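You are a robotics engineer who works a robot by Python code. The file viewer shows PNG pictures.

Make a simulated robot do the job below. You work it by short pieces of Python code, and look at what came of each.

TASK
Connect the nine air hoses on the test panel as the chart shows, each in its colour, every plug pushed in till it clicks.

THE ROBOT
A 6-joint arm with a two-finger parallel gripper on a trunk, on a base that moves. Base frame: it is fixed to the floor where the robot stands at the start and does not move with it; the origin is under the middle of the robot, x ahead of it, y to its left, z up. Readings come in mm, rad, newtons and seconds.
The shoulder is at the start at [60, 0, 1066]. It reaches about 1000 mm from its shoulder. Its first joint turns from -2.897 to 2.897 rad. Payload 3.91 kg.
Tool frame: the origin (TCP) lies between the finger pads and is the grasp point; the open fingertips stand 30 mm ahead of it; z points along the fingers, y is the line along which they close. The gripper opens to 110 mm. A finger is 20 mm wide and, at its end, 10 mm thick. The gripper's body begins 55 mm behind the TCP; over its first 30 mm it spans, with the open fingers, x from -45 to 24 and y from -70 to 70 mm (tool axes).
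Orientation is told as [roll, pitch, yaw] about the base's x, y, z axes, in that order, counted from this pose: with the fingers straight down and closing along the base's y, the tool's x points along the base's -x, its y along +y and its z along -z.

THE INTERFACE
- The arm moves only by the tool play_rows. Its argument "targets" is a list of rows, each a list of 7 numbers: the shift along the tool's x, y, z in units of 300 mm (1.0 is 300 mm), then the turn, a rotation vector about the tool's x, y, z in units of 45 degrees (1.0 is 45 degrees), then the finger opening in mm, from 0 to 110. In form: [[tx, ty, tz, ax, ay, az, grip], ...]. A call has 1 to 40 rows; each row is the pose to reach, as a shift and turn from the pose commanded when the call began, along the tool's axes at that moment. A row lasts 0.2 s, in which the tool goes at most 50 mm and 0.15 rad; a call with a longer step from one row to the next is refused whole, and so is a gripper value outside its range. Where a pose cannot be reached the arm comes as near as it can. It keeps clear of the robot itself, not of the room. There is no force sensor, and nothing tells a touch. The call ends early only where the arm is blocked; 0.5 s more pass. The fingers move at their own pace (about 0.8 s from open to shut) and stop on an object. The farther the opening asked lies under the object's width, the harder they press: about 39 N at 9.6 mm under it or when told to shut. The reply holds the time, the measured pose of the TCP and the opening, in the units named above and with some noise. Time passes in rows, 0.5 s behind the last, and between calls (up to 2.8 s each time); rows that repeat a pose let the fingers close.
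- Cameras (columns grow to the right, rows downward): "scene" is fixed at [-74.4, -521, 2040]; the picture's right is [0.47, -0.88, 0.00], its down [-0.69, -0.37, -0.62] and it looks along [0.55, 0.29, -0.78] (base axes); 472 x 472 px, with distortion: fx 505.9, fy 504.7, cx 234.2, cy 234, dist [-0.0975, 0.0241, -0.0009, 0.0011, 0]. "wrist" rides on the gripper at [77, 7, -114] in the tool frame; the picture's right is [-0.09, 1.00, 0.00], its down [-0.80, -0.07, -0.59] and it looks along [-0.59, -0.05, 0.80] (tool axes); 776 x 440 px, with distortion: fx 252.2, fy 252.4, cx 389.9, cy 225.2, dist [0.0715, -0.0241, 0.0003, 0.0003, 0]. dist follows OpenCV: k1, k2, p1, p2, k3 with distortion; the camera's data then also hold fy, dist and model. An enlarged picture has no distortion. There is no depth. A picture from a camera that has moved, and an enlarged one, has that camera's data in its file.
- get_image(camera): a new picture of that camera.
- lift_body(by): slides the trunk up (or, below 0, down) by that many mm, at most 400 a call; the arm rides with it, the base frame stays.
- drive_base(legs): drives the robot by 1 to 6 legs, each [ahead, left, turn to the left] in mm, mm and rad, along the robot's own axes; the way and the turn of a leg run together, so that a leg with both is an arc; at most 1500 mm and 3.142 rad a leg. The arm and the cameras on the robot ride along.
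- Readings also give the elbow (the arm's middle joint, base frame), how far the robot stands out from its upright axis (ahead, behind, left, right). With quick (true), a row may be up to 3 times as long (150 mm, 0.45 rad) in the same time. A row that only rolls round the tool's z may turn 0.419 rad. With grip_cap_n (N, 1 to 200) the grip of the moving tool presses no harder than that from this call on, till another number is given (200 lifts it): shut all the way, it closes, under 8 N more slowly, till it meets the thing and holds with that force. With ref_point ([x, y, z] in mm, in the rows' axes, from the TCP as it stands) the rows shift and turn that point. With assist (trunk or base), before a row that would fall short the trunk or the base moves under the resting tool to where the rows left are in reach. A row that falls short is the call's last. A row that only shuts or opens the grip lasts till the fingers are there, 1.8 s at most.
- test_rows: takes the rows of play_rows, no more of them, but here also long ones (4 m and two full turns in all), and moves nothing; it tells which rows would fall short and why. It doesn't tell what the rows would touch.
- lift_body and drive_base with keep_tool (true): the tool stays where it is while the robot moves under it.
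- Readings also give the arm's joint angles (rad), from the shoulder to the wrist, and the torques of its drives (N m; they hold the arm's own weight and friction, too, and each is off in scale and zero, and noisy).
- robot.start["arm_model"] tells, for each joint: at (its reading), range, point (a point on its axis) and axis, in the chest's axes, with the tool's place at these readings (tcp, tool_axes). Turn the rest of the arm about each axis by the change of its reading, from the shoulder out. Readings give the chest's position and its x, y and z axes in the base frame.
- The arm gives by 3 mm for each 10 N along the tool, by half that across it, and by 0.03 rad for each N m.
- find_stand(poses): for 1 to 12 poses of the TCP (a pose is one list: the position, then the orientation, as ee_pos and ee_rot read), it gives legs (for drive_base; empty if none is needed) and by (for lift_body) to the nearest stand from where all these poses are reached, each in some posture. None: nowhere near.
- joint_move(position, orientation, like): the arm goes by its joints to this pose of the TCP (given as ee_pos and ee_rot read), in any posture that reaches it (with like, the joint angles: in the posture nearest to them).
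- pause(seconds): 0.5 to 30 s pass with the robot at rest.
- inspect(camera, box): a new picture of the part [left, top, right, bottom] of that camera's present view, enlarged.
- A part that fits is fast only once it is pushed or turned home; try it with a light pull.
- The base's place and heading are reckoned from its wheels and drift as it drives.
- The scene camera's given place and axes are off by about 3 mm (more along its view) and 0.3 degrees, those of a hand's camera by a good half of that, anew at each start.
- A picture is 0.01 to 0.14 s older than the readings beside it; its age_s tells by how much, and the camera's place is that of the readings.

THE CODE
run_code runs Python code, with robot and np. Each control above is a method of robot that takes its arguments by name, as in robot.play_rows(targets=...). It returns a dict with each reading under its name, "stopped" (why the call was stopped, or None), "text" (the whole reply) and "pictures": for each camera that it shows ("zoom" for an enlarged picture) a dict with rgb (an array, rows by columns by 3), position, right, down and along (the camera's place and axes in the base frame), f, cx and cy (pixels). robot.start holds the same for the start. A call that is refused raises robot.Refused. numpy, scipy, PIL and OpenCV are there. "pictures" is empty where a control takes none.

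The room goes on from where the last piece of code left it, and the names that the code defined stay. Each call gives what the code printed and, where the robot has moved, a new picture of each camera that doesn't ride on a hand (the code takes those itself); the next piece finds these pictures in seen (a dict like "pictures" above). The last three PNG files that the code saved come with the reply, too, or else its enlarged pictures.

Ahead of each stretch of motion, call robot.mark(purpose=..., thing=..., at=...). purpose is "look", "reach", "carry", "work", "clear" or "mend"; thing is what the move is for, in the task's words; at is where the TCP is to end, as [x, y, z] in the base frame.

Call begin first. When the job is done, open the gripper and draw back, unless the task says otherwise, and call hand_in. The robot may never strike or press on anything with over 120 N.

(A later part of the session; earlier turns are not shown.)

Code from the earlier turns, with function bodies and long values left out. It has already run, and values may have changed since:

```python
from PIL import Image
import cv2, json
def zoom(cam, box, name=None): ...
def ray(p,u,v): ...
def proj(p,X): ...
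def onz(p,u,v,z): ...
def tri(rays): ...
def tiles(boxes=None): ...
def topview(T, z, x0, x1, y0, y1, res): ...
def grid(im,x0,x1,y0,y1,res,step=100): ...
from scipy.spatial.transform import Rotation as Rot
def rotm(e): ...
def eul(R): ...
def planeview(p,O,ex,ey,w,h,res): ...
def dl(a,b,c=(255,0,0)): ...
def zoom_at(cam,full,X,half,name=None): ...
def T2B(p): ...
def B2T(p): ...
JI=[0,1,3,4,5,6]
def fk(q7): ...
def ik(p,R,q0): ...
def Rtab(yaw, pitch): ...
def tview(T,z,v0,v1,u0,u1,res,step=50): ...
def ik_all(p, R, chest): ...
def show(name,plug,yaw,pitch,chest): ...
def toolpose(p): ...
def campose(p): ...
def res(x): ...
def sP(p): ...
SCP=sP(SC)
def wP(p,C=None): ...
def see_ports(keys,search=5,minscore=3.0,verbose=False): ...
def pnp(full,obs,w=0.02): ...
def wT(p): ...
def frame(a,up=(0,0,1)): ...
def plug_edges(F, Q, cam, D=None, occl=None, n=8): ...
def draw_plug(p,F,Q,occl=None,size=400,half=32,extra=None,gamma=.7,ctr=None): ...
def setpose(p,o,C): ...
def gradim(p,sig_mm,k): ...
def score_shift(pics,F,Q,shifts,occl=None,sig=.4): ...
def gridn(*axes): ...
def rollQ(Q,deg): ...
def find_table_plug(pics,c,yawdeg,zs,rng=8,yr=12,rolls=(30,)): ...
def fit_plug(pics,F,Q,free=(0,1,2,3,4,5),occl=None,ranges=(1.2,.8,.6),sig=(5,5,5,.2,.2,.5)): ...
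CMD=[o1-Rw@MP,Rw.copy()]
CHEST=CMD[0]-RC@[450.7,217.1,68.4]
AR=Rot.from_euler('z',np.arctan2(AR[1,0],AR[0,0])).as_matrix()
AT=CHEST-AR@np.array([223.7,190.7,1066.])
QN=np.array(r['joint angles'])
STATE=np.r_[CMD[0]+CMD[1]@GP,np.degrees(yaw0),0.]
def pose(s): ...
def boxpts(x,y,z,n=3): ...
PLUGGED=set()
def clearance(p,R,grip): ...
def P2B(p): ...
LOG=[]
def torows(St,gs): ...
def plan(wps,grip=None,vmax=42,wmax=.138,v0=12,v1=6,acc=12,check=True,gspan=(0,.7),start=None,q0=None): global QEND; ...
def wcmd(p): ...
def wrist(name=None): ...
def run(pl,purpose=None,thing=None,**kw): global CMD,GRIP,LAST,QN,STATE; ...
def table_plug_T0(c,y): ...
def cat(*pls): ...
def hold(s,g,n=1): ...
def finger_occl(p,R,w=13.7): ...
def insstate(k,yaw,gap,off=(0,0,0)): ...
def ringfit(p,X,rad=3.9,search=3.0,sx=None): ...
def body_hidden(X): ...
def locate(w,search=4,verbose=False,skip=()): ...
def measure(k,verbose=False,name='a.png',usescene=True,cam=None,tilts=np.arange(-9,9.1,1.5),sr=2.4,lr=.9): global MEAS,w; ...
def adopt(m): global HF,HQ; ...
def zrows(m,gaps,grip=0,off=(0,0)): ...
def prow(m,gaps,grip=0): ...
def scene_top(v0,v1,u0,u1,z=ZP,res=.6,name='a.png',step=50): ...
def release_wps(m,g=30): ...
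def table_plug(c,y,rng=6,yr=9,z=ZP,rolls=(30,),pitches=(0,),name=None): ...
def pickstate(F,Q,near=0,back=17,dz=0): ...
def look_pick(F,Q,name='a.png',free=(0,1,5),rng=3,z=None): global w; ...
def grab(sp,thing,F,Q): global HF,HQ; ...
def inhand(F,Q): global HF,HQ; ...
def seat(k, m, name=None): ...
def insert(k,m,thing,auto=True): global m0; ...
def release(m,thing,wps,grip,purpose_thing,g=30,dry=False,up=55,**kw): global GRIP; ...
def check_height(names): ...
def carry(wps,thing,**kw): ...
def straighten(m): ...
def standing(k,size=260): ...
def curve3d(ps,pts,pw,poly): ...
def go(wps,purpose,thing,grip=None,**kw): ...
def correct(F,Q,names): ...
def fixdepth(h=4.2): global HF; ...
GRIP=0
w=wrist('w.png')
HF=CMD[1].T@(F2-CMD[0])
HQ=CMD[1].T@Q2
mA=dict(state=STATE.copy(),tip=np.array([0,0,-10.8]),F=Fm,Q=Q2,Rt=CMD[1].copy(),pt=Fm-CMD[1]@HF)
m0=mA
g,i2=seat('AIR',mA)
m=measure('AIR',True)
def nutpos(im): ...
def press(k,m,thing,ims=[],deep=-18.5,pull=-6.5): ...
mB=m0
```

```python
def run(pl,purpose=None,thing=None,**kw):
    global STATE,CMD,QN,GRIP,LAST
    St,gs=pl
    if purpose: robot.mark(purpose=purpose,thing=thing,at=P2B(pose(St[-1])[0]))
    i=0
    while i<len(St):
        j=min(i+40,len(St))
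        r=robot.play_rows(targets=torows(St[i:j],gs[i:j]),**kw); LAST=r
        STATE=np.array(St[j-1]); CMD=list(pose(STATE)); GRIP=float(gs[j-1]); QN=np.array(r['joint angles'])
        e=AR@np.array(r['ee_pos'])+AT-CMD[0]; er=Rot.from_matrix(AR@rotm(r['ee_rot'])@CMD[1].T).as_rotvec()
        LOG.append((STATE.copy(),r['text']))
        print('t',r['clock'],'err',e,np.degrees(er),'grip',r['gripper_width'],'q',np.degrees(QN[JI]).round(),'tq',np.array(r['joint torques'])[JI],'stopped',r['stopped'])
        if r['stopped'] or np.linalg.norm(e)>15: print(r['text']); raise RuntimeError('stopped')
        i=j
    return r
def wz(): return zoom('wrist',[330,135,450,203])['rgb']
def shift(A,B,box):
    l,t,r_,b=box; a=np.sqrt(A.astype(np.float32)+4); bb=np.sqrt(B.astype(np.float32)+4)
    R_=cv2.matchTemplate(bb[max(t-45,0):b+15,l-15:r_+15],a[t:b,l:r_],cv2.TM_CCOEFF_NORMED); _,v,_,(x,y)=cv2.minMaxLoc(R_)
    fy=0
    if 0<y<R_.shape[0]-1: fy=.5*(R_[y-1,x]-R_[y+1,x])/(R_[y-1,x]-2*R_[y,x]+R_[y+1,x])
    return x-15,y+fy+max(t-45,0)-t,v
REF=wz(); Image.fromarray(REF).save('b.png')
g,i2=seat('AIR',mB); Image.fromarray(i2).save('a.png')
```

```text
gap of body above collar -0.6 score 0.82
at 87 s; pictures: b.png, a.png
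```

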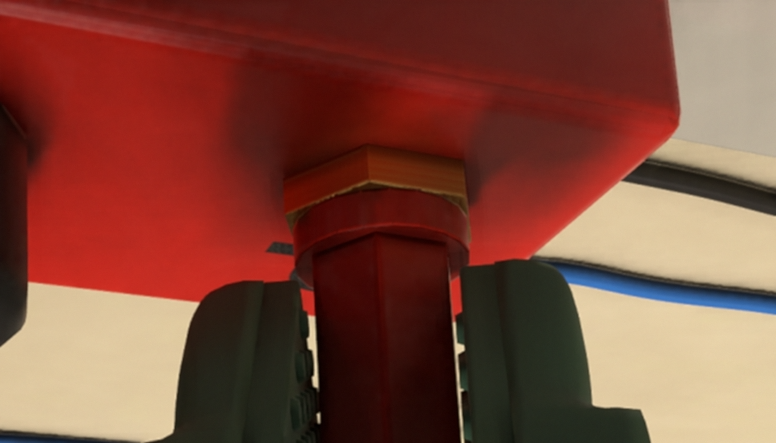

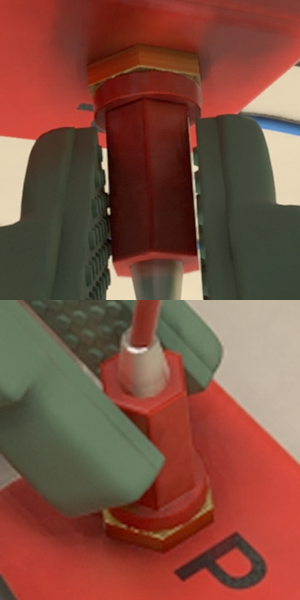

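```python
robot.mark(purpose='work',thing='red plug in AIR P: light pull',at=P2B(CMD[0]+[0,0,14]))
NB=(290,135,470,215)
for gs in([-17,-12.5],[-10.5],[-9.5],[-8.5],[-7.5],[-6.5]):
    run(zrows(mB,gs)); s=shift(REF,wz(),NB); print('cmd',gs[-1],'moved',round(-s[1]/8.7,2),s)
    if -s[1]/8.7>0.8: break
Image.fromarray(wz()).save('b.png')
```

```text
t 87.9 err [-0.6   1.42  0.59] [-0.44 -0.23  0.21] grip 14.1 q [-22.  43. 120. -75.  41. 153.] tq [ -0.43 -14.39  -1.28   0.27  -0.65  -0.07] stopped None
cmd -12.5 moved 0.08 (0, np.float32(-0.68603516), 0.9718152284622192)
t 88.3 err [-0.52  0.7  -0.71] [-0.05  0.02  0.28] grip 14.1 q [-22.  43. 120. -74.  40. 152.] tq [ -0.19 -17.81  -2.36  -0.2    0.77  -0.06] stopped None
cmd -10.5 moved 0.24 (-1, np.float32(-2.0537415), 0.9626970291137695)
t 88.9 err [-0.39  0.64 -1.61] [0.04 0.22 0.06] grip 14.1 q [-22.  43. 120. -74.  40. 152.] tq [ -1.17 -18.84  -3.63  -0.57   0.92  -0.06] stopped None
cmd -9.5 moved 0.38 (-1, np.float32(-3.2665405), 0.9546009302139282)
t 89.3 err [ 0.89  0.94 -0.21] [0.27 0.15 0.21] grip 14.1 q [-22.  42. 120. -74.  40. 152.] tq [ -0.72 -19.31  -2.03  -0.27   1.07  -0.04] stopped None
cmd -8.5 moved 1.52 (-1, np.float32(-13.245567), 0.9553993940353394)
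at 89 s; pictures: scene, b.png
```

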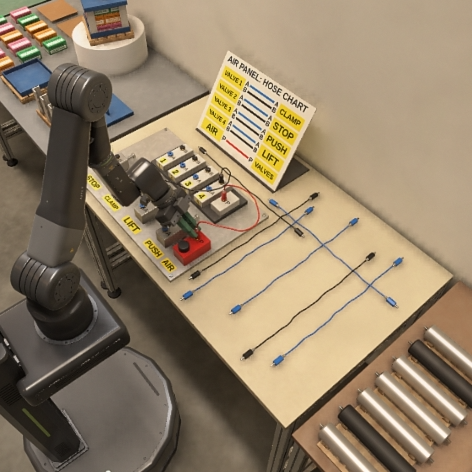

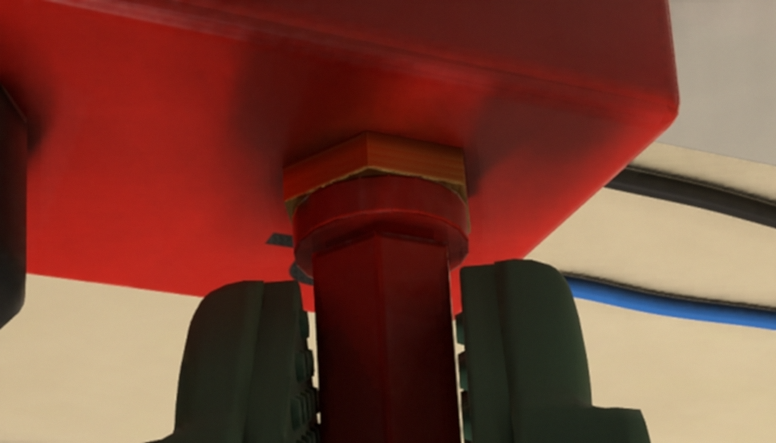

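```python
run(zrows(mB,[-4,0,3]),'mend','red plug: lift clear of AIR P')
run(cat(zrows(mB,[0,-4]),prow(mB,[-8,-11,-14,-17,-19.5])),'work','red plug in AIR P: press home')
s=shift(REF,wz(),NB); print('moved',round(-s[1]/8.7,2),s)
run(zrows(mB,[-13,-10.6]),'work','red plug in AIR P: light pull')
s=shift(REF,wz(),NB); print('moved',round(-s[1]/8.7,2),s)
m0=mB; PLUGGED.add('AIR')
F,Q,ps=table_plug((988,151),5,rng=4,yr=6,pitches=(0,2,4),name='b.png')
sp=pickstate(F,Q,-180,dz=1.0); print(sp)
show('B2F',F-13*Q[:,2],int(sp[3]),45,CHEST)
```

```text
t 90.3 err [-0.87  1.31  1.79] [0.08 0.14 0.13] grip 14.1 q [-23.  40. 119. -71.  41. 148.] tq [  0.24 -15.9   -2.22  -0.3    0.45  -0.04] stopped None
t 92.1 err [-0.57  2.69  8.19] [-0.5  -0.47  0.35] grip 14.1 q [-22.  43. 120. -76.  41. 153.] tq [ 0.68 -6.81  1.56  1.13 -2.29  0.03] stopped None
moved 0.05 (0, np.float32(-0.44276428), 0.9702674746513367)
t 92.7 err [ 0.52  0.79 -0.41] [-0.05  0.02  0.28] grip 14.1 q [-22.  43. 120. -75.  40. 152.] tq [ -0.52 -17.8   -1.61   0.07   0.48  -0.08] stopped None
moved 0.18 (0, np.float32(-1.5809631), 0.9580499529838562)
plug F [1000.66  151.63  824.1 ] dir 4.7 score 0.98 roll 30 pitch 2 {'med': 0.055, 'n': [70]}
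[ 983.73  150.22  826.19 -175.26   45.  ]
B2F            yaw -175 [  7  70  54  35  15 138]
at 93 s; pictures: scene, b.png
```

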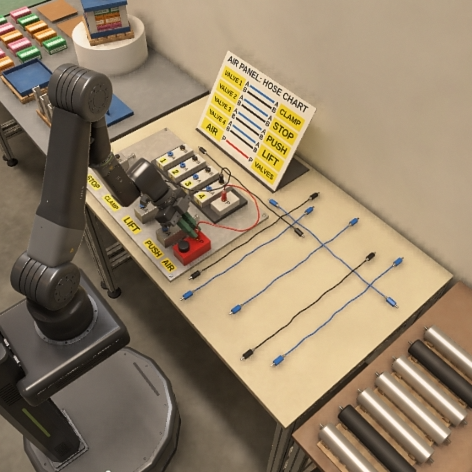

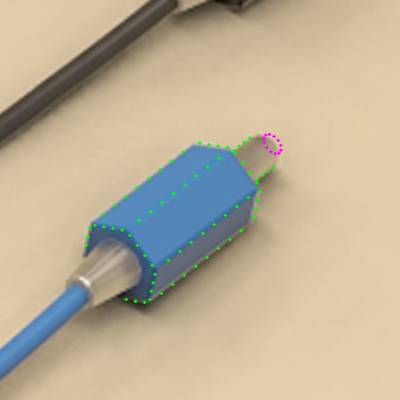

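```python
zoom('scene',[130,140,280,290],'a.png'); w=wrist('w.png')
F,Q,ps=table_plug((505,145),180,rng=3,yr=3,pitches=(0,),name='b.png')
sp=pickstate(F,Q,0,dz=1.0); print(sp)
wps=[(520,220,1020,-25,10),sp+[-6,0,80,0,-3],sp+[0,0,14,0,0]]
pl=release(m0,'',wps,28,'',dry=True,up=40)
```

```text
plug F [492.62 145.03 824.1 ] dir 179.6 score 1.02 roll 30 pitch 0 {'med': 0.028, 'n': [78]}
[509.62 144.9  825.6   -0.44  45.  ]
rows 20 ikerr 0.0 min [-29.  14.  92. -75.  40.  -4.] max [  7.  57. 120.   5.  80. 152.] step [ 5.  7.  3. 11.  6. 17.] clear (4.6, 'finger-portAIR') at 0
at 93 s; pictures: scene, a.png, w.png, b.png
```

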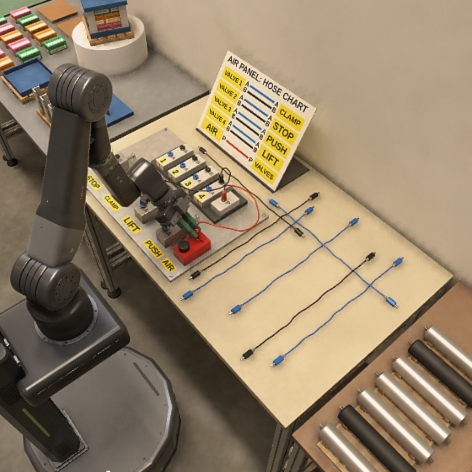

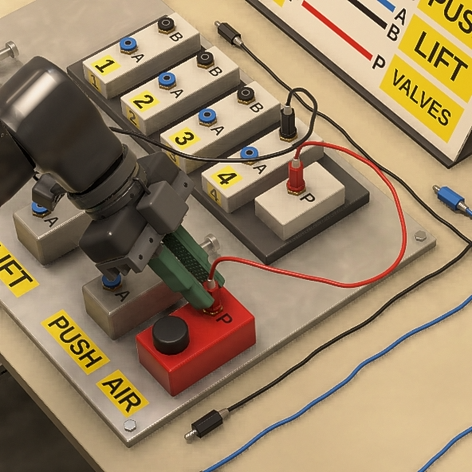

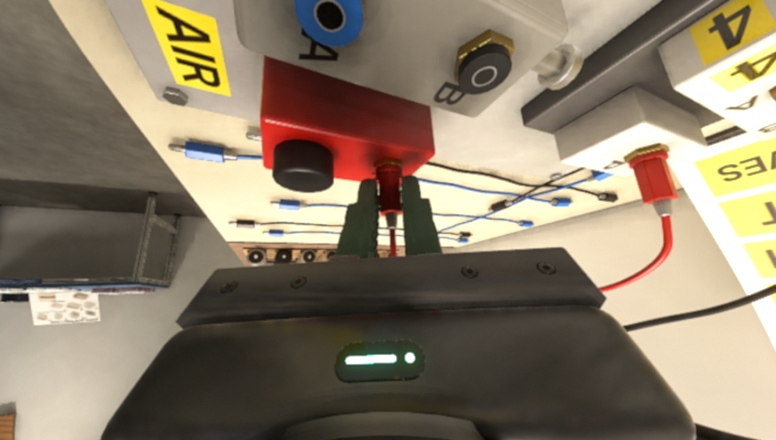

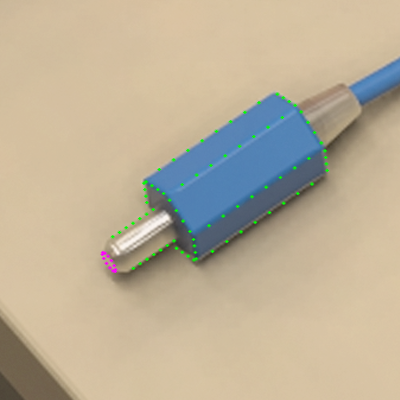

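```python
release(m0,'red plug in AIR P',wps,28,'blue hose for valve 4 A, near plug',up=40)
F2,Q2=look_pick(F,Q)
Image.fromarray(np.hstack([standing(k,300) for k in('AIR','LIFTB','V4B','VP')])).save('b.png')
```

```text
rows 20 ikerr 0.0 min [-29.  14.  92. -75.  40.  -4.] max [  7.  57. 120.   5.  80. 152.] step [ 5.  7.  3. 11.  6. 17.] clear (4.6, 'finger-portAIR') at 0
t 93.4 err [-2.44  2.51  0.69] [-0.05  0.02  0.28] grip 29.9 q [-22.  43. 120. -75.  40. 153.] tq [  0.13 -16.49  -2.82  -0.13   0.24  -0.07] stopped None
t 98.6 err [-2.66  0.64  1.21] [0.   0.03 0.01] grip 29.0 q [ 6. 57. 93. -5. 75. -3.] tq [ -0.24 -21.16  -2.6   -0.25   0.67   0.06] stopped None
wrist sees [492.43 146.09 824.1 ] diff [-0.19  1.05  0.  ] dyaw 0.1 {'med': 0.036, 'n': [62]} tool [-4.56  1.05 48.88] [ 0.71 -0.    0.71]
AIR gap -0.45 score 0.91
LIFTB gap -0.0 score 0.95
V4B gap -0.45 score 0.83
VP gap -0.6 score 0.86
at 99 s; pictures: scene, w.png, a.png, b.png
```

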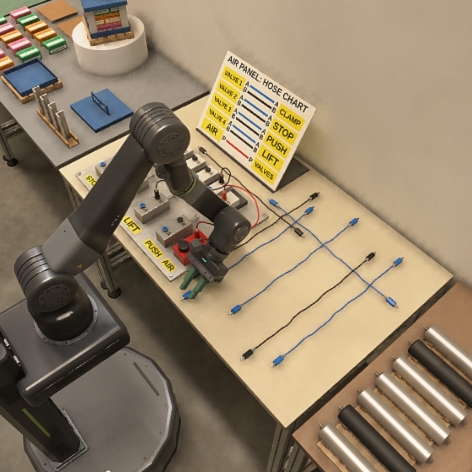

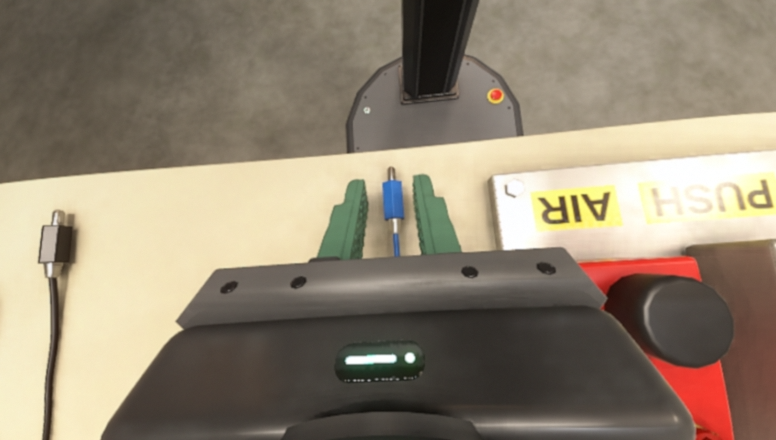

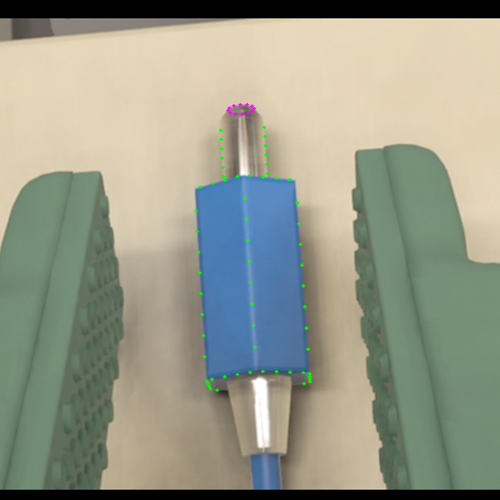

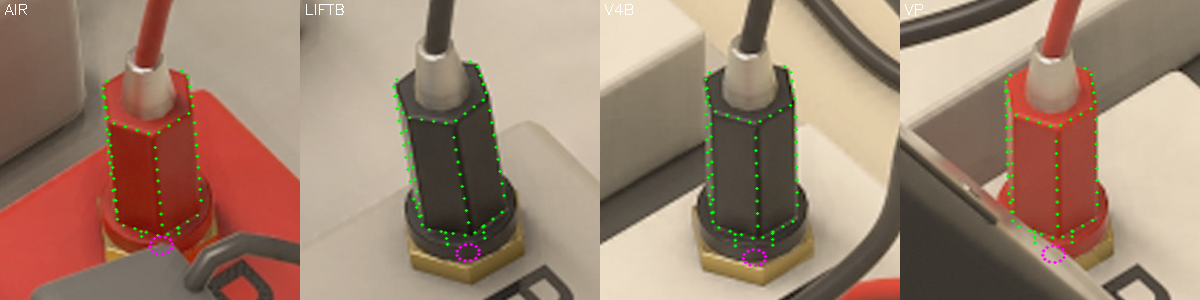

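```python
sp=pickstate(F2,Q2,0,dz=0.6); grab(sp,'blue hose for valve 4 A, near plug',F2,Q2)
fixdepth()
si=insstate('V4A',-60,5,off=(-0.5,-2.3,1.5)); print(si)
wps=[(535,122,885,2,40),(645,55,1010,5,15),(815,110,1110,5,-5),(815,300,1120,-25,-22),(772,402,1035,-55,-40),si+[0,3,40,0,0],si]
pl=plan(wps,grip=0)
def leash(pl,top): print([int(np.linalg.norm(pose(s)[0]+pose(s)[1]@(HF-36*HQ[:,2])-np.array(top))) for s in pl[0]])
leash(pl,(965,149,824))
```

```text
t 100.0 err [-1.2   3.59  0.81] [0.   0.15 0.07] grip 13.9 q [ 6. 59. 92. -4. 74. -3.] tq [ -0.31 -20.46  -2.37  -0.37   0.53  -0.07] stopped None
wrist sees [492.12 145.97 824.1 ] diff [-0.3  -0.11  0.  ] dyaw -0.2 {'med': 0.061, 'n': [74]} tool [ 5.7  -0.12 38.77] [0.71 0.   0.71]
inhand [ 5.38 -0.15 39.44]
[772.19 386.81 916.05 -60.   -45.  ]
rows 27 ikerr 0.0 min [-34.  33.  52. -56.  57. -19.] max [ 15.  59.  92.   1.  84. 132.] step [ 5.  5.  6.  7.  7. 15.] clear (25.7, 'finger-portV4B') at 26
[432, 423, 412, 400, 390, 381, 371, 358, 345, 336, 330, 331, 334, 339, 348, 360, 372, 382, 388, 393, 396, 384, 362, 345, 334, 327, 323]
at 100 s; pictures: scene, w.png, a.png
```

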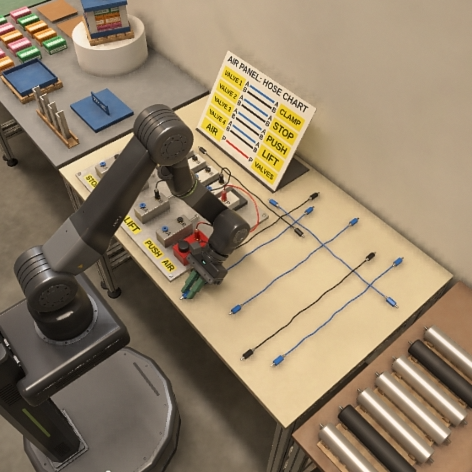

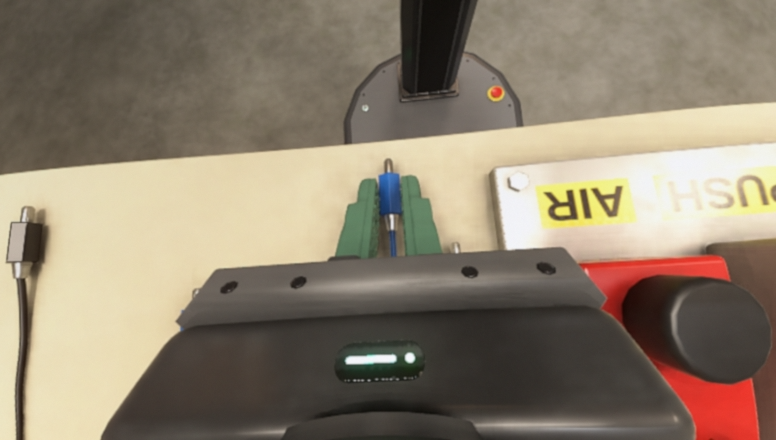

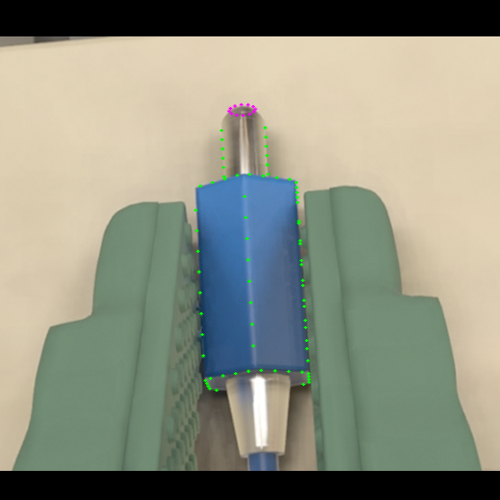

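```python
si=insstate('V4A',-72,5,off=(-0.5,-2.3,1.5))
wps=[(535,122,885,2,40),(645,55,1010,5,15),(815,110,1110,0,-5),(820,300,1120,-32,-22),(778,405,1035,-67,-40),si+[0,3,40,0,0],si]
carry(wps,'blue hose to valve 4 A')
zoom('scene',[130,110,340,320],'b.png')
m=measure('V4A',True)
```

```text
rows 27 ikerr 0.0 min [-34.  34.  53. -48.  62. -19.] max [ 15.  59.  92.   1.  84. 133.] step [ 5.  4.  6.  6.  6. 14.] clear (23.8, 'finger-portV4B') at 26
t 106.3 err [-1.58  3.3  -0.89] [0.33 0.36 0.28] grip 13.9 q [-33.  58.  78. -47.  67. 133.] tq [  0.06 -24.1   -5.33  -0.81   0.19   0.02] stopped None
PUSHA [-0.74 -6.56  0.  ] 3.94 6.51
PUSHB [-0.22 -7.4   0.  ] 3.93 6.39
V4A [ 2.81 -8.21  0.  ] 4.0 3.69
V3A [ 2.92 -6.26  0.  ] 3.99 4.32
V3B [ 4.46 -6.62  0.  ] 3.98 6.27
cam ['PUSHA', 'PUSHB', 'V4A', 'V3A', 'V3B'] [-1.67  3.92 -1.5 ] [0.08 0.26 0.13] res 0.04
tool err [-1.49  4.04 -1.84] | pred tip [-2.13  1.81  4.6 ] | search 2.09 0.0 [-0. -0.  0.] 
FIT tip [-2.24  1.64  4.55] tilt [-0.17  0.  ] {'med': 0.045, 'n': [74, 60]} inhand [ 5.34 -0.26 39.55] [0.71 0.   0.71]
at 106 s; pictures: scene, b.png, w.png, a.png
```

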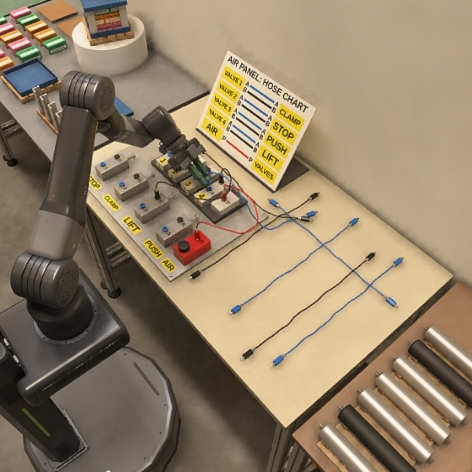

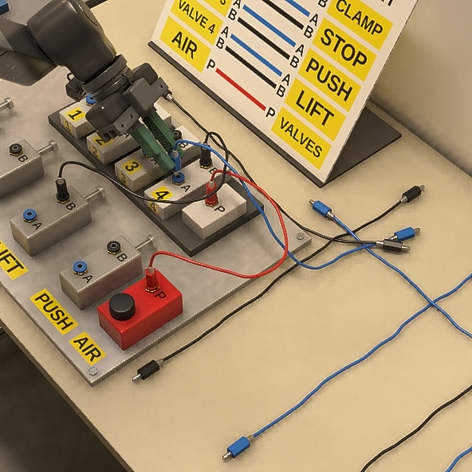

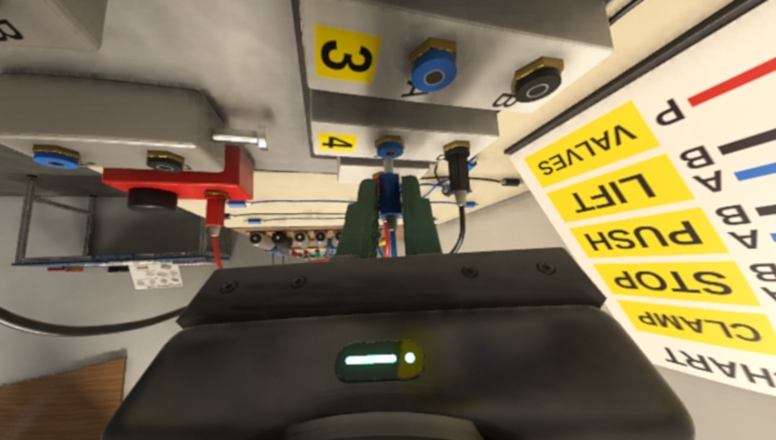

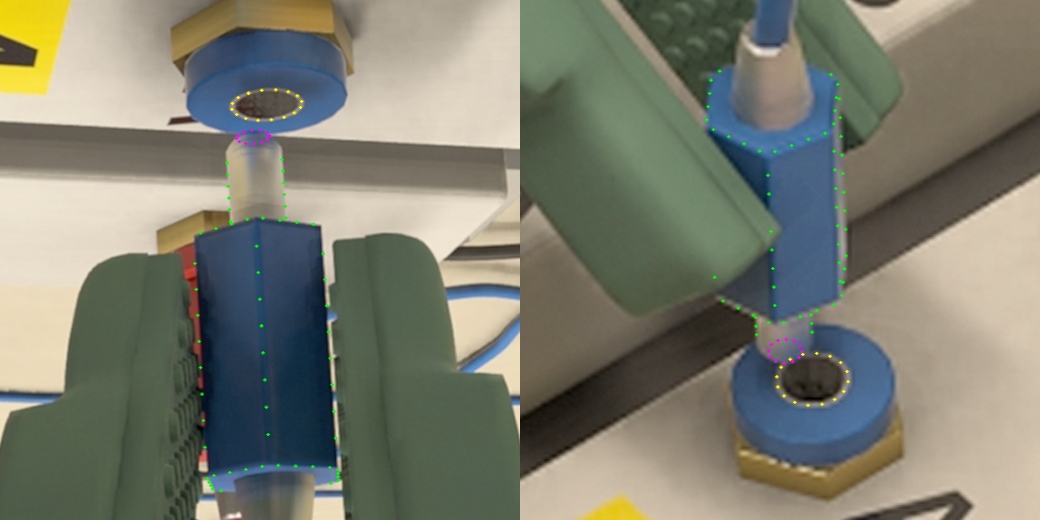

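```python
NB=(290,135,470,205)
def press(k,m,thing,ims=[],deep=-19,pulls=([-13,-10.4],)):
    global REF
    run(prow(m,[-7,-10,-13,-16,deep]),'work',thing+': press home')
    g,i2=seat(k,m); REF=wz()
    for gs in pulls:
        run(zrows(m,gs),'work',thing+': light pull')
        s=shift(REF,wz(),NB); print('cmd',gs[-1],'MOVED',round(float(-s[1]/9),2),'match',round(s[2],2))
        if -s[1]/9>0.8: break
    g,i3=seat(k,m)
    Image.fromarray(np.hstack(ims+[i2,i3])).save('a.png')
def insert(k,m,thing,**kw):
    global m0
    adopt(m); m0=m; z=m['tip'][2]
    run(zrows(m,[min(z,max(2.5,z-.7)),1.5,-1,-4]),'work',thing+': into the port')
    g,i1=seat(k,m)
    if not(g<9.6):
        Image.fromarray(i1).save('a.png'); print('NOT ENTERED?'); return False
    press(k,m,thing,[i1],**kw); return True
insert('V4A',straighten(m),'blue plug in valve 4 A',pulls=([-13,-10.4],[-8.5],[-7]))
```

```text
pitch -> -45.1 tilt [-0.15 -0.05]
t 107.6 err [-2.31  3.35  0.98] [-0.15  0.16  0.2 ] grip 13.9 q [-33.  59.  78. -48.  67. 134.] tq [  0.97 -22.97  -5.57  -0.66  -0.12   0.  ] stopped None
gap of body above collar 8.7 score 0.81
t 108.8 err [-2.5   4.94  5.28] [-0.63 -0.21  0.18] grip 13.9 q [-33.  60.  78. -49.  67. 135.] tq [  1.32 -15.15  -3.42   0.78  -1.8    0.05] stopped None
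gap of body above collar -0.75 score 0.74
t 109.4 err [-1.33  3.31 -2.02] [ 0.25  0.59 -0.02] grip 13.9 q [-33.  60.  78. -48.  67. 134.] tq [  2.85 -26.78  -7.75  -2.14   0.49  -0.04] stopped None
cmd -10.4 MOVED 0.27 match 0.99
t 109.9 err [-1.12  3.07 -3.72] [0.46 0.67 0.1 ] grip 13.9 q [-33.  60.  78. -48.  66. 133.] tq [  3.35 -29.38  -8.27  -2.77   1.55  -0.03] stopped None
cmd -8.5 MOVED 0.53 match 0.98
t 110.5 err [-1.4   2.42 -5.92] [0.75 0.72 0.14] grip 13.9 q [-32.  59.  78. -47.  66. 133.] tq [  4.43 -29.35  -6.67  -2.76   1.98   0.  ] stopped None
cmd -7 MOVED 1.56 match 0.99
gap of body above collar 0.45 score 0.63
at 111 s; pictures: scene, a.png
```

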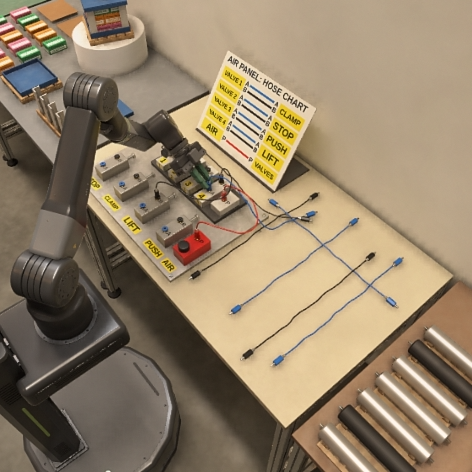

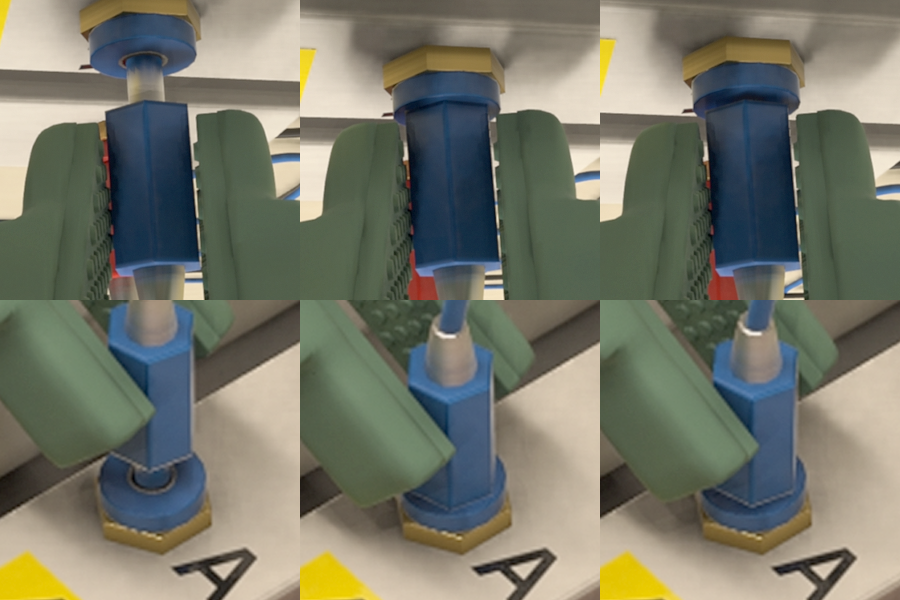

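```python
run(zrows(m0,[-4,0,3]),'mend','blue plug: lift clear of valve 4 A')
m=measure('V4A',name='b.png')
```

```text
t 111.5 err [-0.6   1.23 -0.92] [-0.09  0.14  0.13] grip 13.9 q [-33.  58.  77. -48.  67. 133.] tq [ -0.59 -23.31  -5.74  -0.87   0.35   0.  ] stopped None
cam ['PUSHA', 'PUSHB', 'V4A', 'V3A', 'V3B'] [ 0.5   2.05 -2.14] [-0.17  0.13  0.01] res 0.04
tool err [ 0.46  1.98 -1.82] | pred tip [ 1.99 -2.27  3.14] | search 1.99 3.0 [-0.6 -0.   0. ] 
FIT tip [ 1.5  -1.4   3.13] tilt [-1.09  1.75] {'med': 0.05, 'n': [73, 59]} inhand [ 5.7  -0.39 39.2 ] [ 0.73 -0.01  0.68]
at 112 s; pictures: scene, w.png, b.png
```

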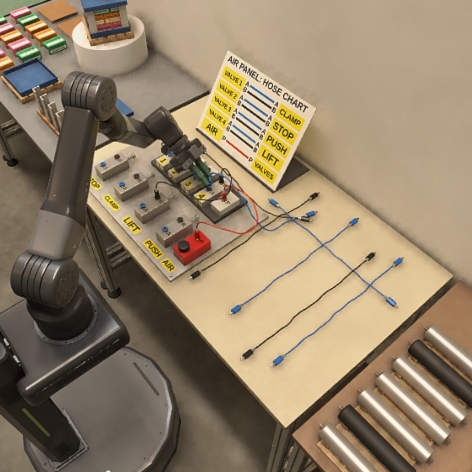

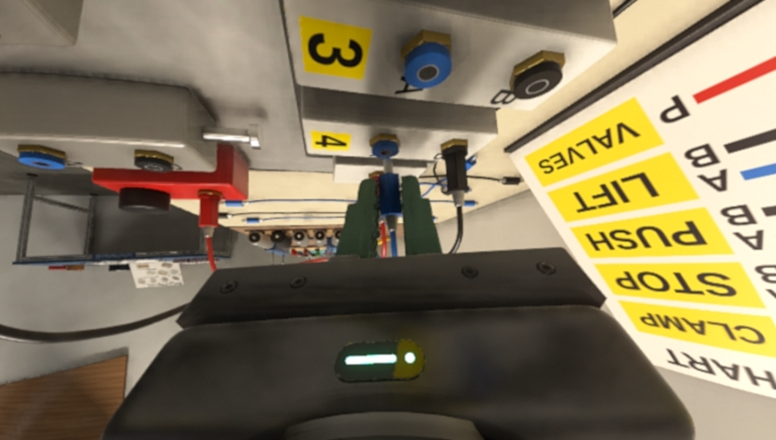

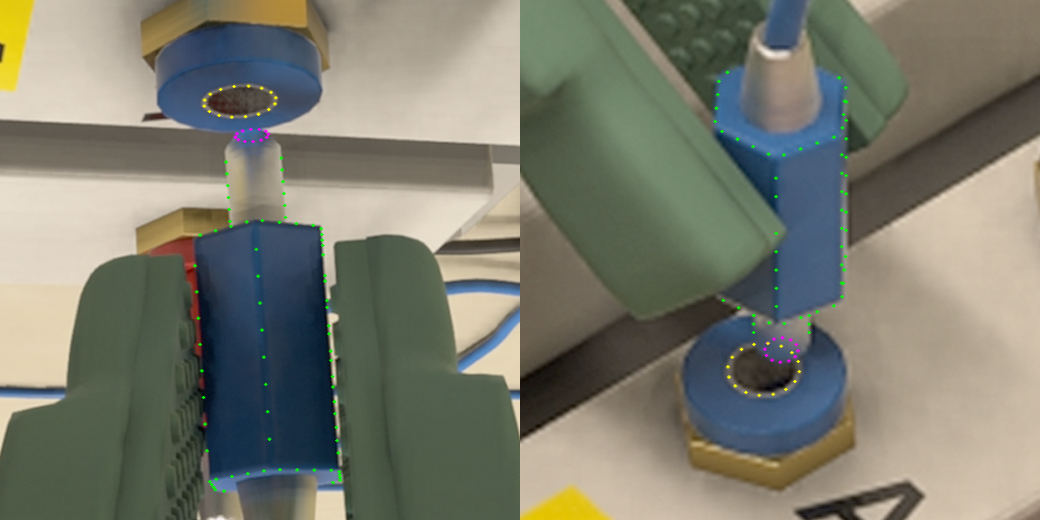

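```python
m['tip'][:2]*=0.75
insert('V4A',straighten(m),'blue plug in valve 4 A')
PLUGGED.add('V4A')
scene_top(700,1100,0,420,res=.5,name='b.png')
```

```text
pitch -> -47.1 tilt [-0.47 -0.15]
t 112.6 err [0.06 2.14 0.96] [-0.16  0.36 -0.01] grip 13.9 q [-33.  60.  77. -49.  69. 135.] tq [ -1.7  -23.24  -5.96  -0.64  -0.11  -0.03] stopped None
gap of body above collar 9.45 score 0.99
t 113.9 err [-2.32  3.28  6.36] [-0.38  0.12  0.04] grip 13.9 q [-33.  61.  77. -50.  68. 136.] tq [  1.64 -14.55  -2.96   0.94  -2.19  -0.04] stopped None
gap of body above collar 0.15 score 0.81
t 114.5 err [-1.35  1.36 -2.04] [-0.08  0.67 -0.08] grip 13.9 q [-33.  61.  77. -49.  68. 135.] tq [  0.26 -25.9   -7.74  -1.59  -0.4   -0.02] stopped None
cmd -10.4 MOVED 0.12 match 0.99
gap of body above collar 0.45 score 0.84
at 115 s; pictures: scene, a.png, b.png
```

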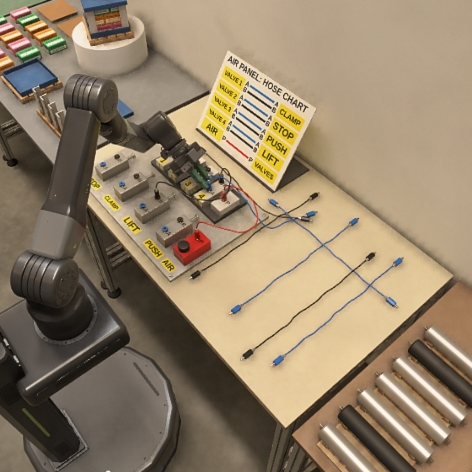

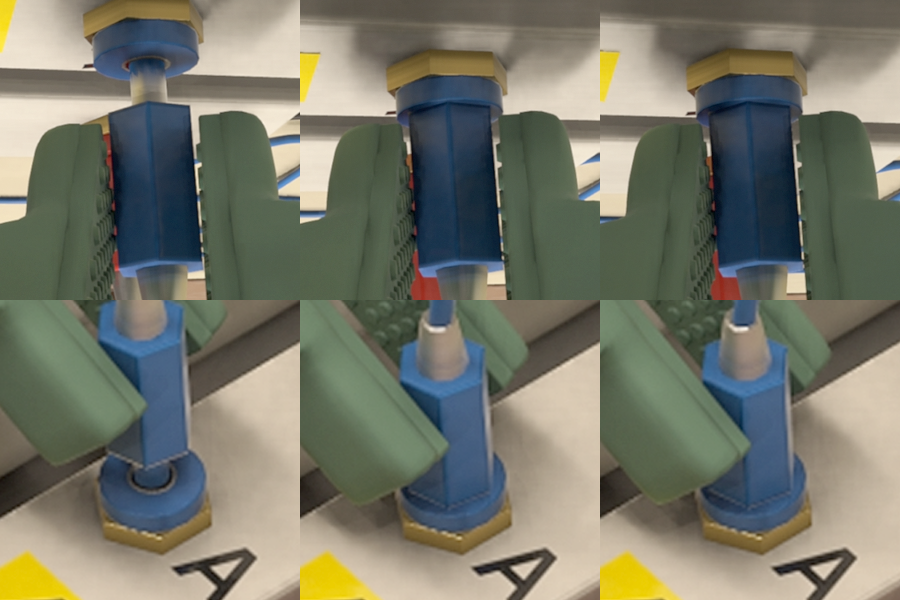

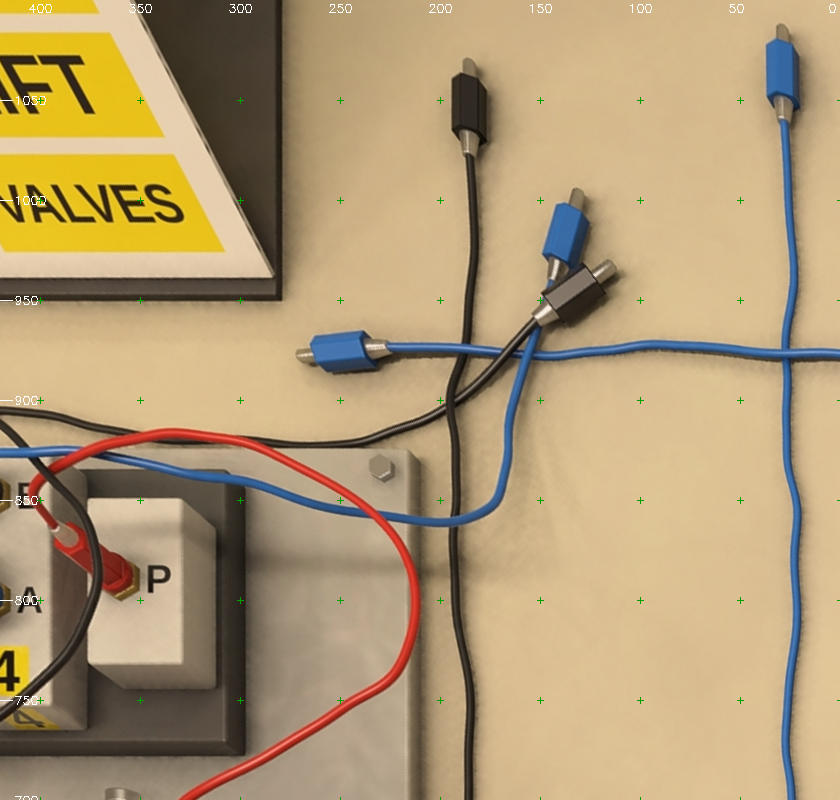

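```python
za=sP(zoom_at('scene',SCP,[810,350,930],26,'a.png')); zb=sP(zoom_at('scene',SCP,[965,135,826],16,'b.png'))
w=wrist('w.png')
```

```text
at 115 s; pictures: a.png, b.png, w.png
```

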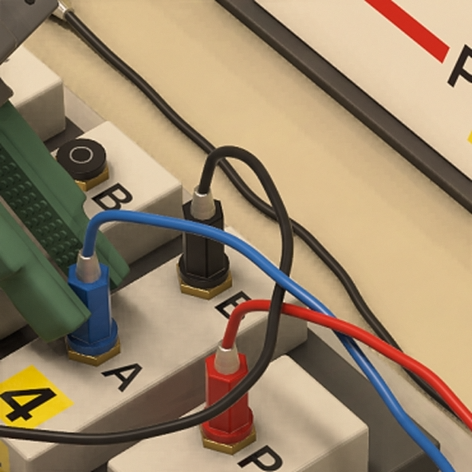

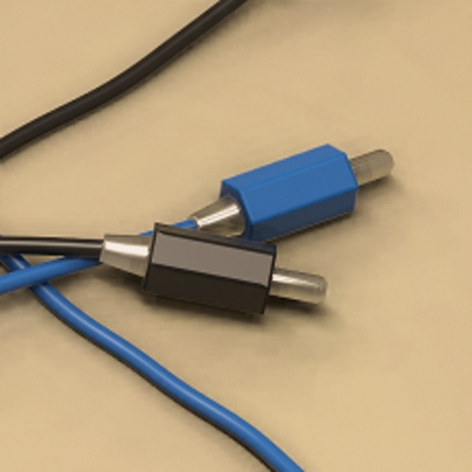

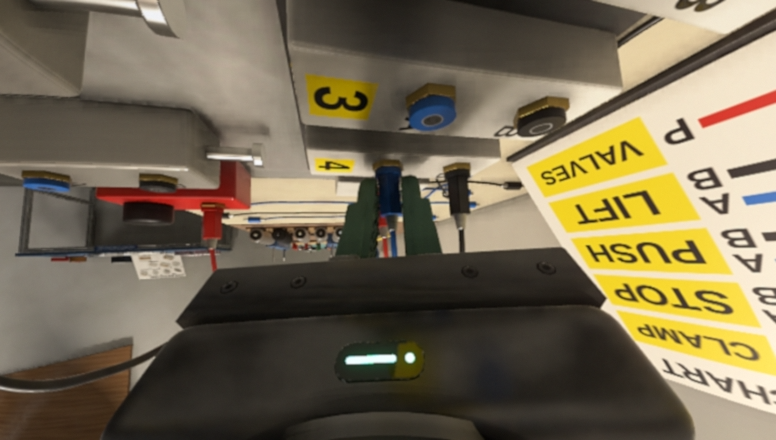

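```python
F,Q,ps=table_plug((985,137),-13,rng=5,yr=9,pitches=(0,3),rolls=(30,20,40),name='b.png')
for y in(-193,-188,-184,-180):
    for pt in(45,40): show(f'pitch {pt}',F-17*Q[:,2],y,pt,CHEST)
```

```text
plug F [993.44 133.54 824.1 ] dir -15.8 score 0.96 roll 30 pitch 0 {'med': 0.038, 'n': [71]}
pitch 45       yaw -193 None
pitch 40       yaw -193 [   4   70   65  -46    8 -128]
pitch 45       yaw -188 None
pitch 40       yaw -188 [   4   70   61  -16   10 -161]
pitch 45       yaw -184 None
pitch 40       yaw -184 None
pitch 45       yaw -180 [  6  69  57  27  10 149]
pitch 40       yaw -180 [  6  69  56  14  15 162]
at 115 s; pictures: b.png
```

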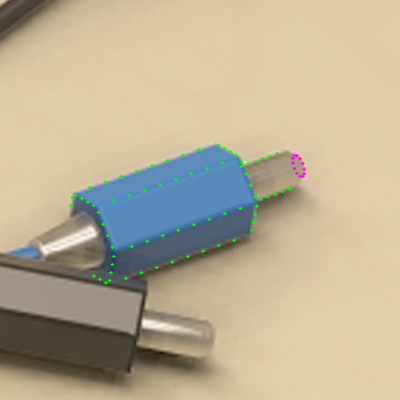

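```python
sp=pickstate(F,Q,-180,dz=1.0); sp[3]=-181.5; sp[4]=44; print(sp)
wps=[(790,400,1100,-90,-25),(880,220,1085,-140,10),sp+[-15,5,80,8,-6],sp+[0,0,16,0,0]]
release(m0,'blue plug in valve 4 A',wps,27,'blue hose, second plug',up=70)
F2,Q2=look_pick(F,Q)
Image.fromarray(np.hstack([standing(k,300) for k in('V4A','LIFTB')])).save('b.png')
```

```text
[ 977.09  138.17  825.6  -181.5    44.  ]
rows 25 ikerr 0.0 min [-37.  47.  42. -49.  10. 118.] max [  7.  67.  77.  18.  93. 163.] step [ 4.  4.  7.  6. 10.  5.] clear (7.0, 'finger-portV4A') at 0
t 115.3 err [ 1.43  2.48 -0.54] [ 0.    0.25 -0.07] grip 30.2 q [-33.  61.  77. -49.  68. 135.] tq [  0.07 -24.92  -5.32  -0.8    0.27  -0.02] stopped None
t 120.7 err [-0.37  3.04 -0.13] [-0.16  0.29  0.3 ] grip 26.9 q [  5.  67.  59.  15.  10. 162.] tq [  0.6  -27.38  -7.    -0.57  -1.16  -0.03] stopped None
wrist sees [993.76 132.1  824.1 ] diff [ 0.32 -1.45  0.  ] dyaw -0.1 {'med': 0.039, 'n': [74]} tool [-5.81  5.63 50.04] [0.7  0.25 0.67]
V4A gap -0.15 score 0.74
LIFTB gap 0.45 score 0.77
at 121 s; pictures: scene, w.png, a.png, b.png
```

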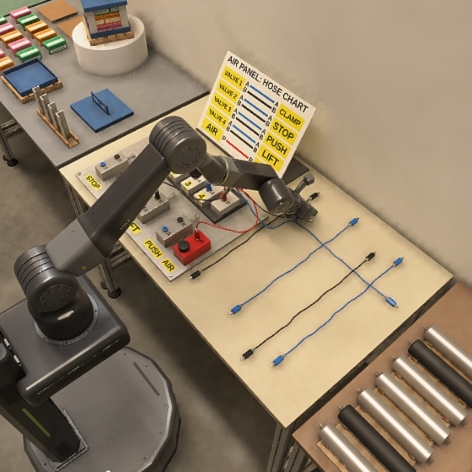

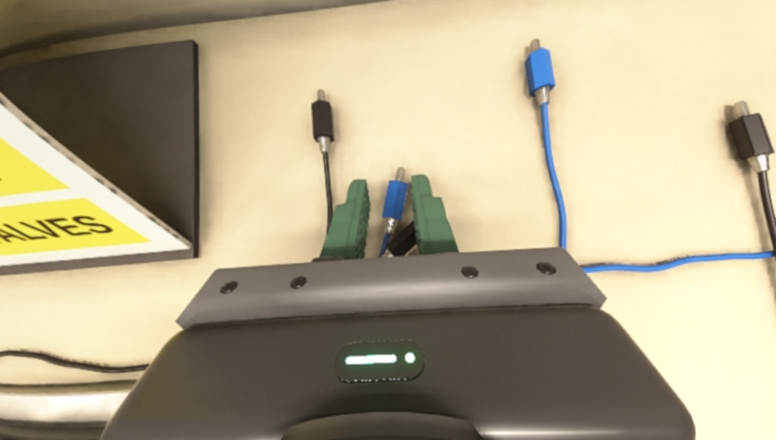

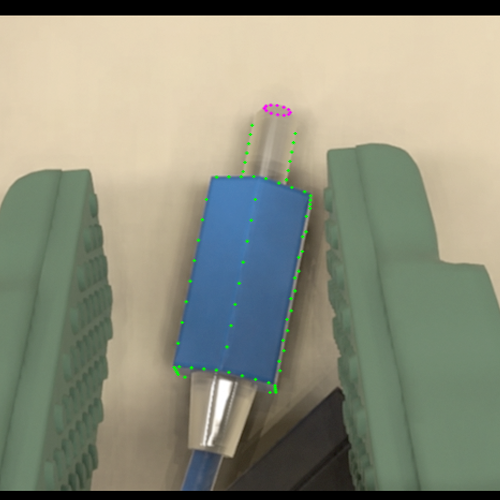

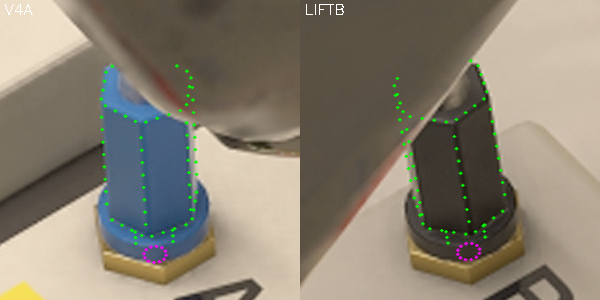

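```python
e=check_height(['K1F','B4F','K6F']); F2,Q2=look_pick(F-e,Q2)
sp=pickstate(F2,Q2,-180,back=16.3,dz=0.8); sp[3]=-181.5; sp[4]=44; sp[1]+=2
a=np.array([np.cos(np.radians(-1.5)),np.sin(np.radians(-1.5)),0]); Fe=np.r_[sp[:2],F2[2]]+16.3*a; Qe=rollQ(frame(a),30)
grab(sp,'blue hose, second plug',Fe,Qe)
```

```text
K1F [ 0.65 -1.99  0.  ] {'med': 0.044, 'n': [72]}
B4F [ 0.29 -2.06  0.  ] {'med': 0.037, 'n': [70]}
K6F [-0.48 -2.03  0.  ] {'med': 0.043, 'n': [74]}
hand error [-0.4   1.54 -0.16]
wrist sees [993.73 132.07 824.26] diff [-0.11  0.07  0.  ] dyaw -0.1 {'med': 0.032, 'n': [73]} tool [-5.72  5.66 49.9 ] [0.7  0.25 0.67]
t 122.0 err [1.08 3.1  1.71] [0.   0.17 0.06] grip 14.0 q [  5.  69.  58.  16.   9. 162.] tq [  0.64 -24.52  -5.24  -0.42  -0.62  -0.06] stopped None
wrist sees [993.72 138.62 824.26] diff [-0.63  0.51  0.  ] dyaw 0.9 {'med': 0.033, 'n': [61]} tool [ 4.6  -0.5  37.57] [ 0.72 -0.02  0.69]
at 123 s; pictures: scene, w.png, a.png
```

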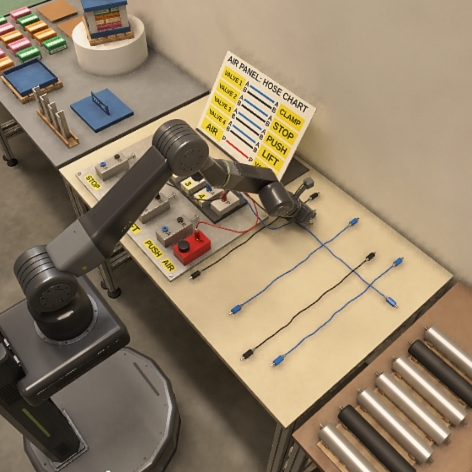

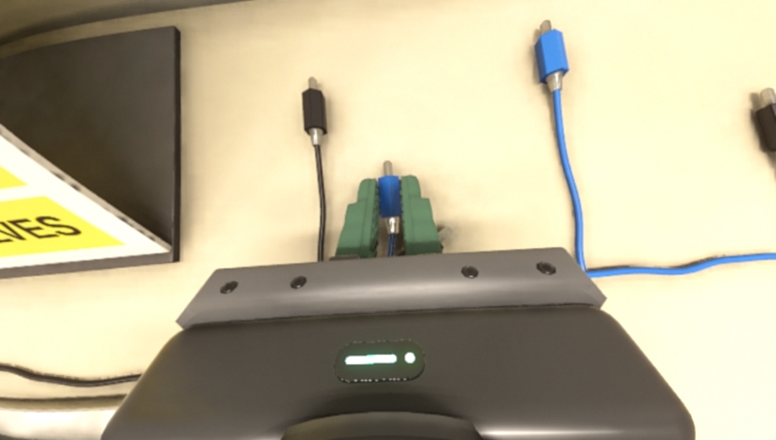

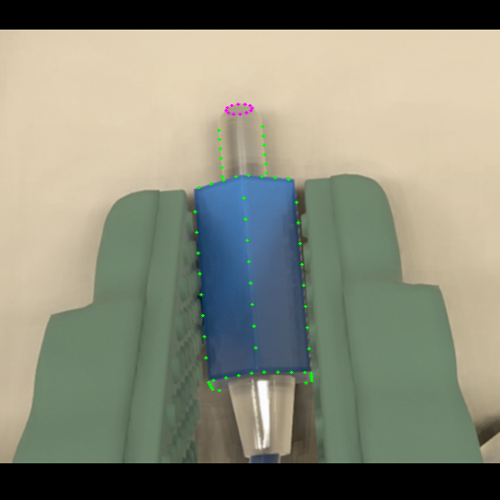

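```python
fixdepth()
carry([STATE+[-3,0,50,5,-3],(915,165,1040,-145,18)],'blue hose to LIFT A',v1=14)
zoom('scene',[190,130,340,280],'a.png'); w=wrist('w.png')
```

```text
inhand [ 4.38 -0.52 38.02]
rows 9 ikerr 0.0 min [  5.  54.  41.  12.   9. 136.] max [  7.  69.  58.  20.  71. 162.] step [ 1.  3.  3.  2. 11.  4.] clear (56.3, 'hand-table') at 0
t 126.1 err [-0.    3.15 -2.08] [0.06 0.2  0.06] grip 13.9 q [  6.  54.  42.  12.  71. 136.] tq [ -0.05 -26.11  -9.17  -0.65  -0.58  -0.05] stopped None
at 126 s; pictures: scene, a.png, w.png
```

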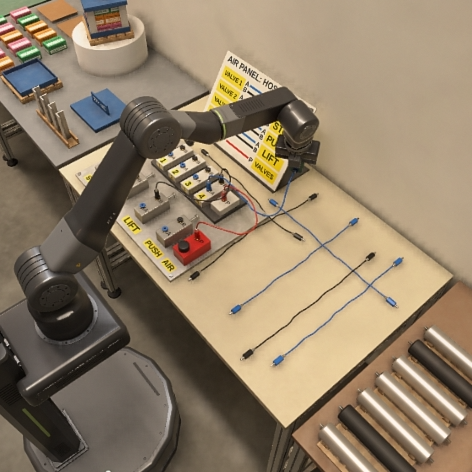

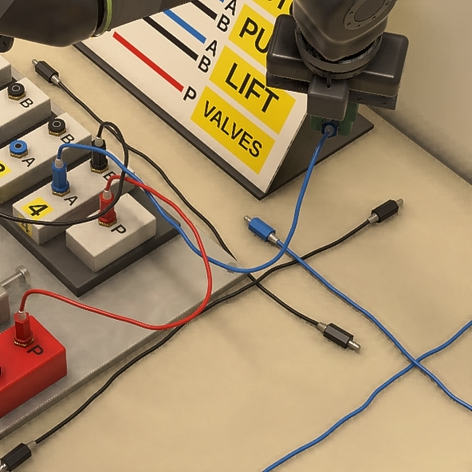

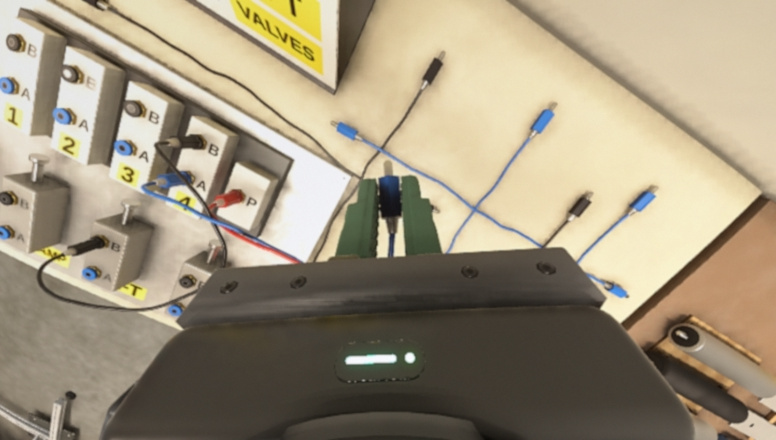

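```python
Wm=wcmd(w); zs=sP(zoom_at('scene',SCP,[730,380,940],48,'a.png'))
scene_top(480,1100,-260,400,res=.75,name='b.png')
```

```text
at 126 s; pictures: a.png, b.png
```

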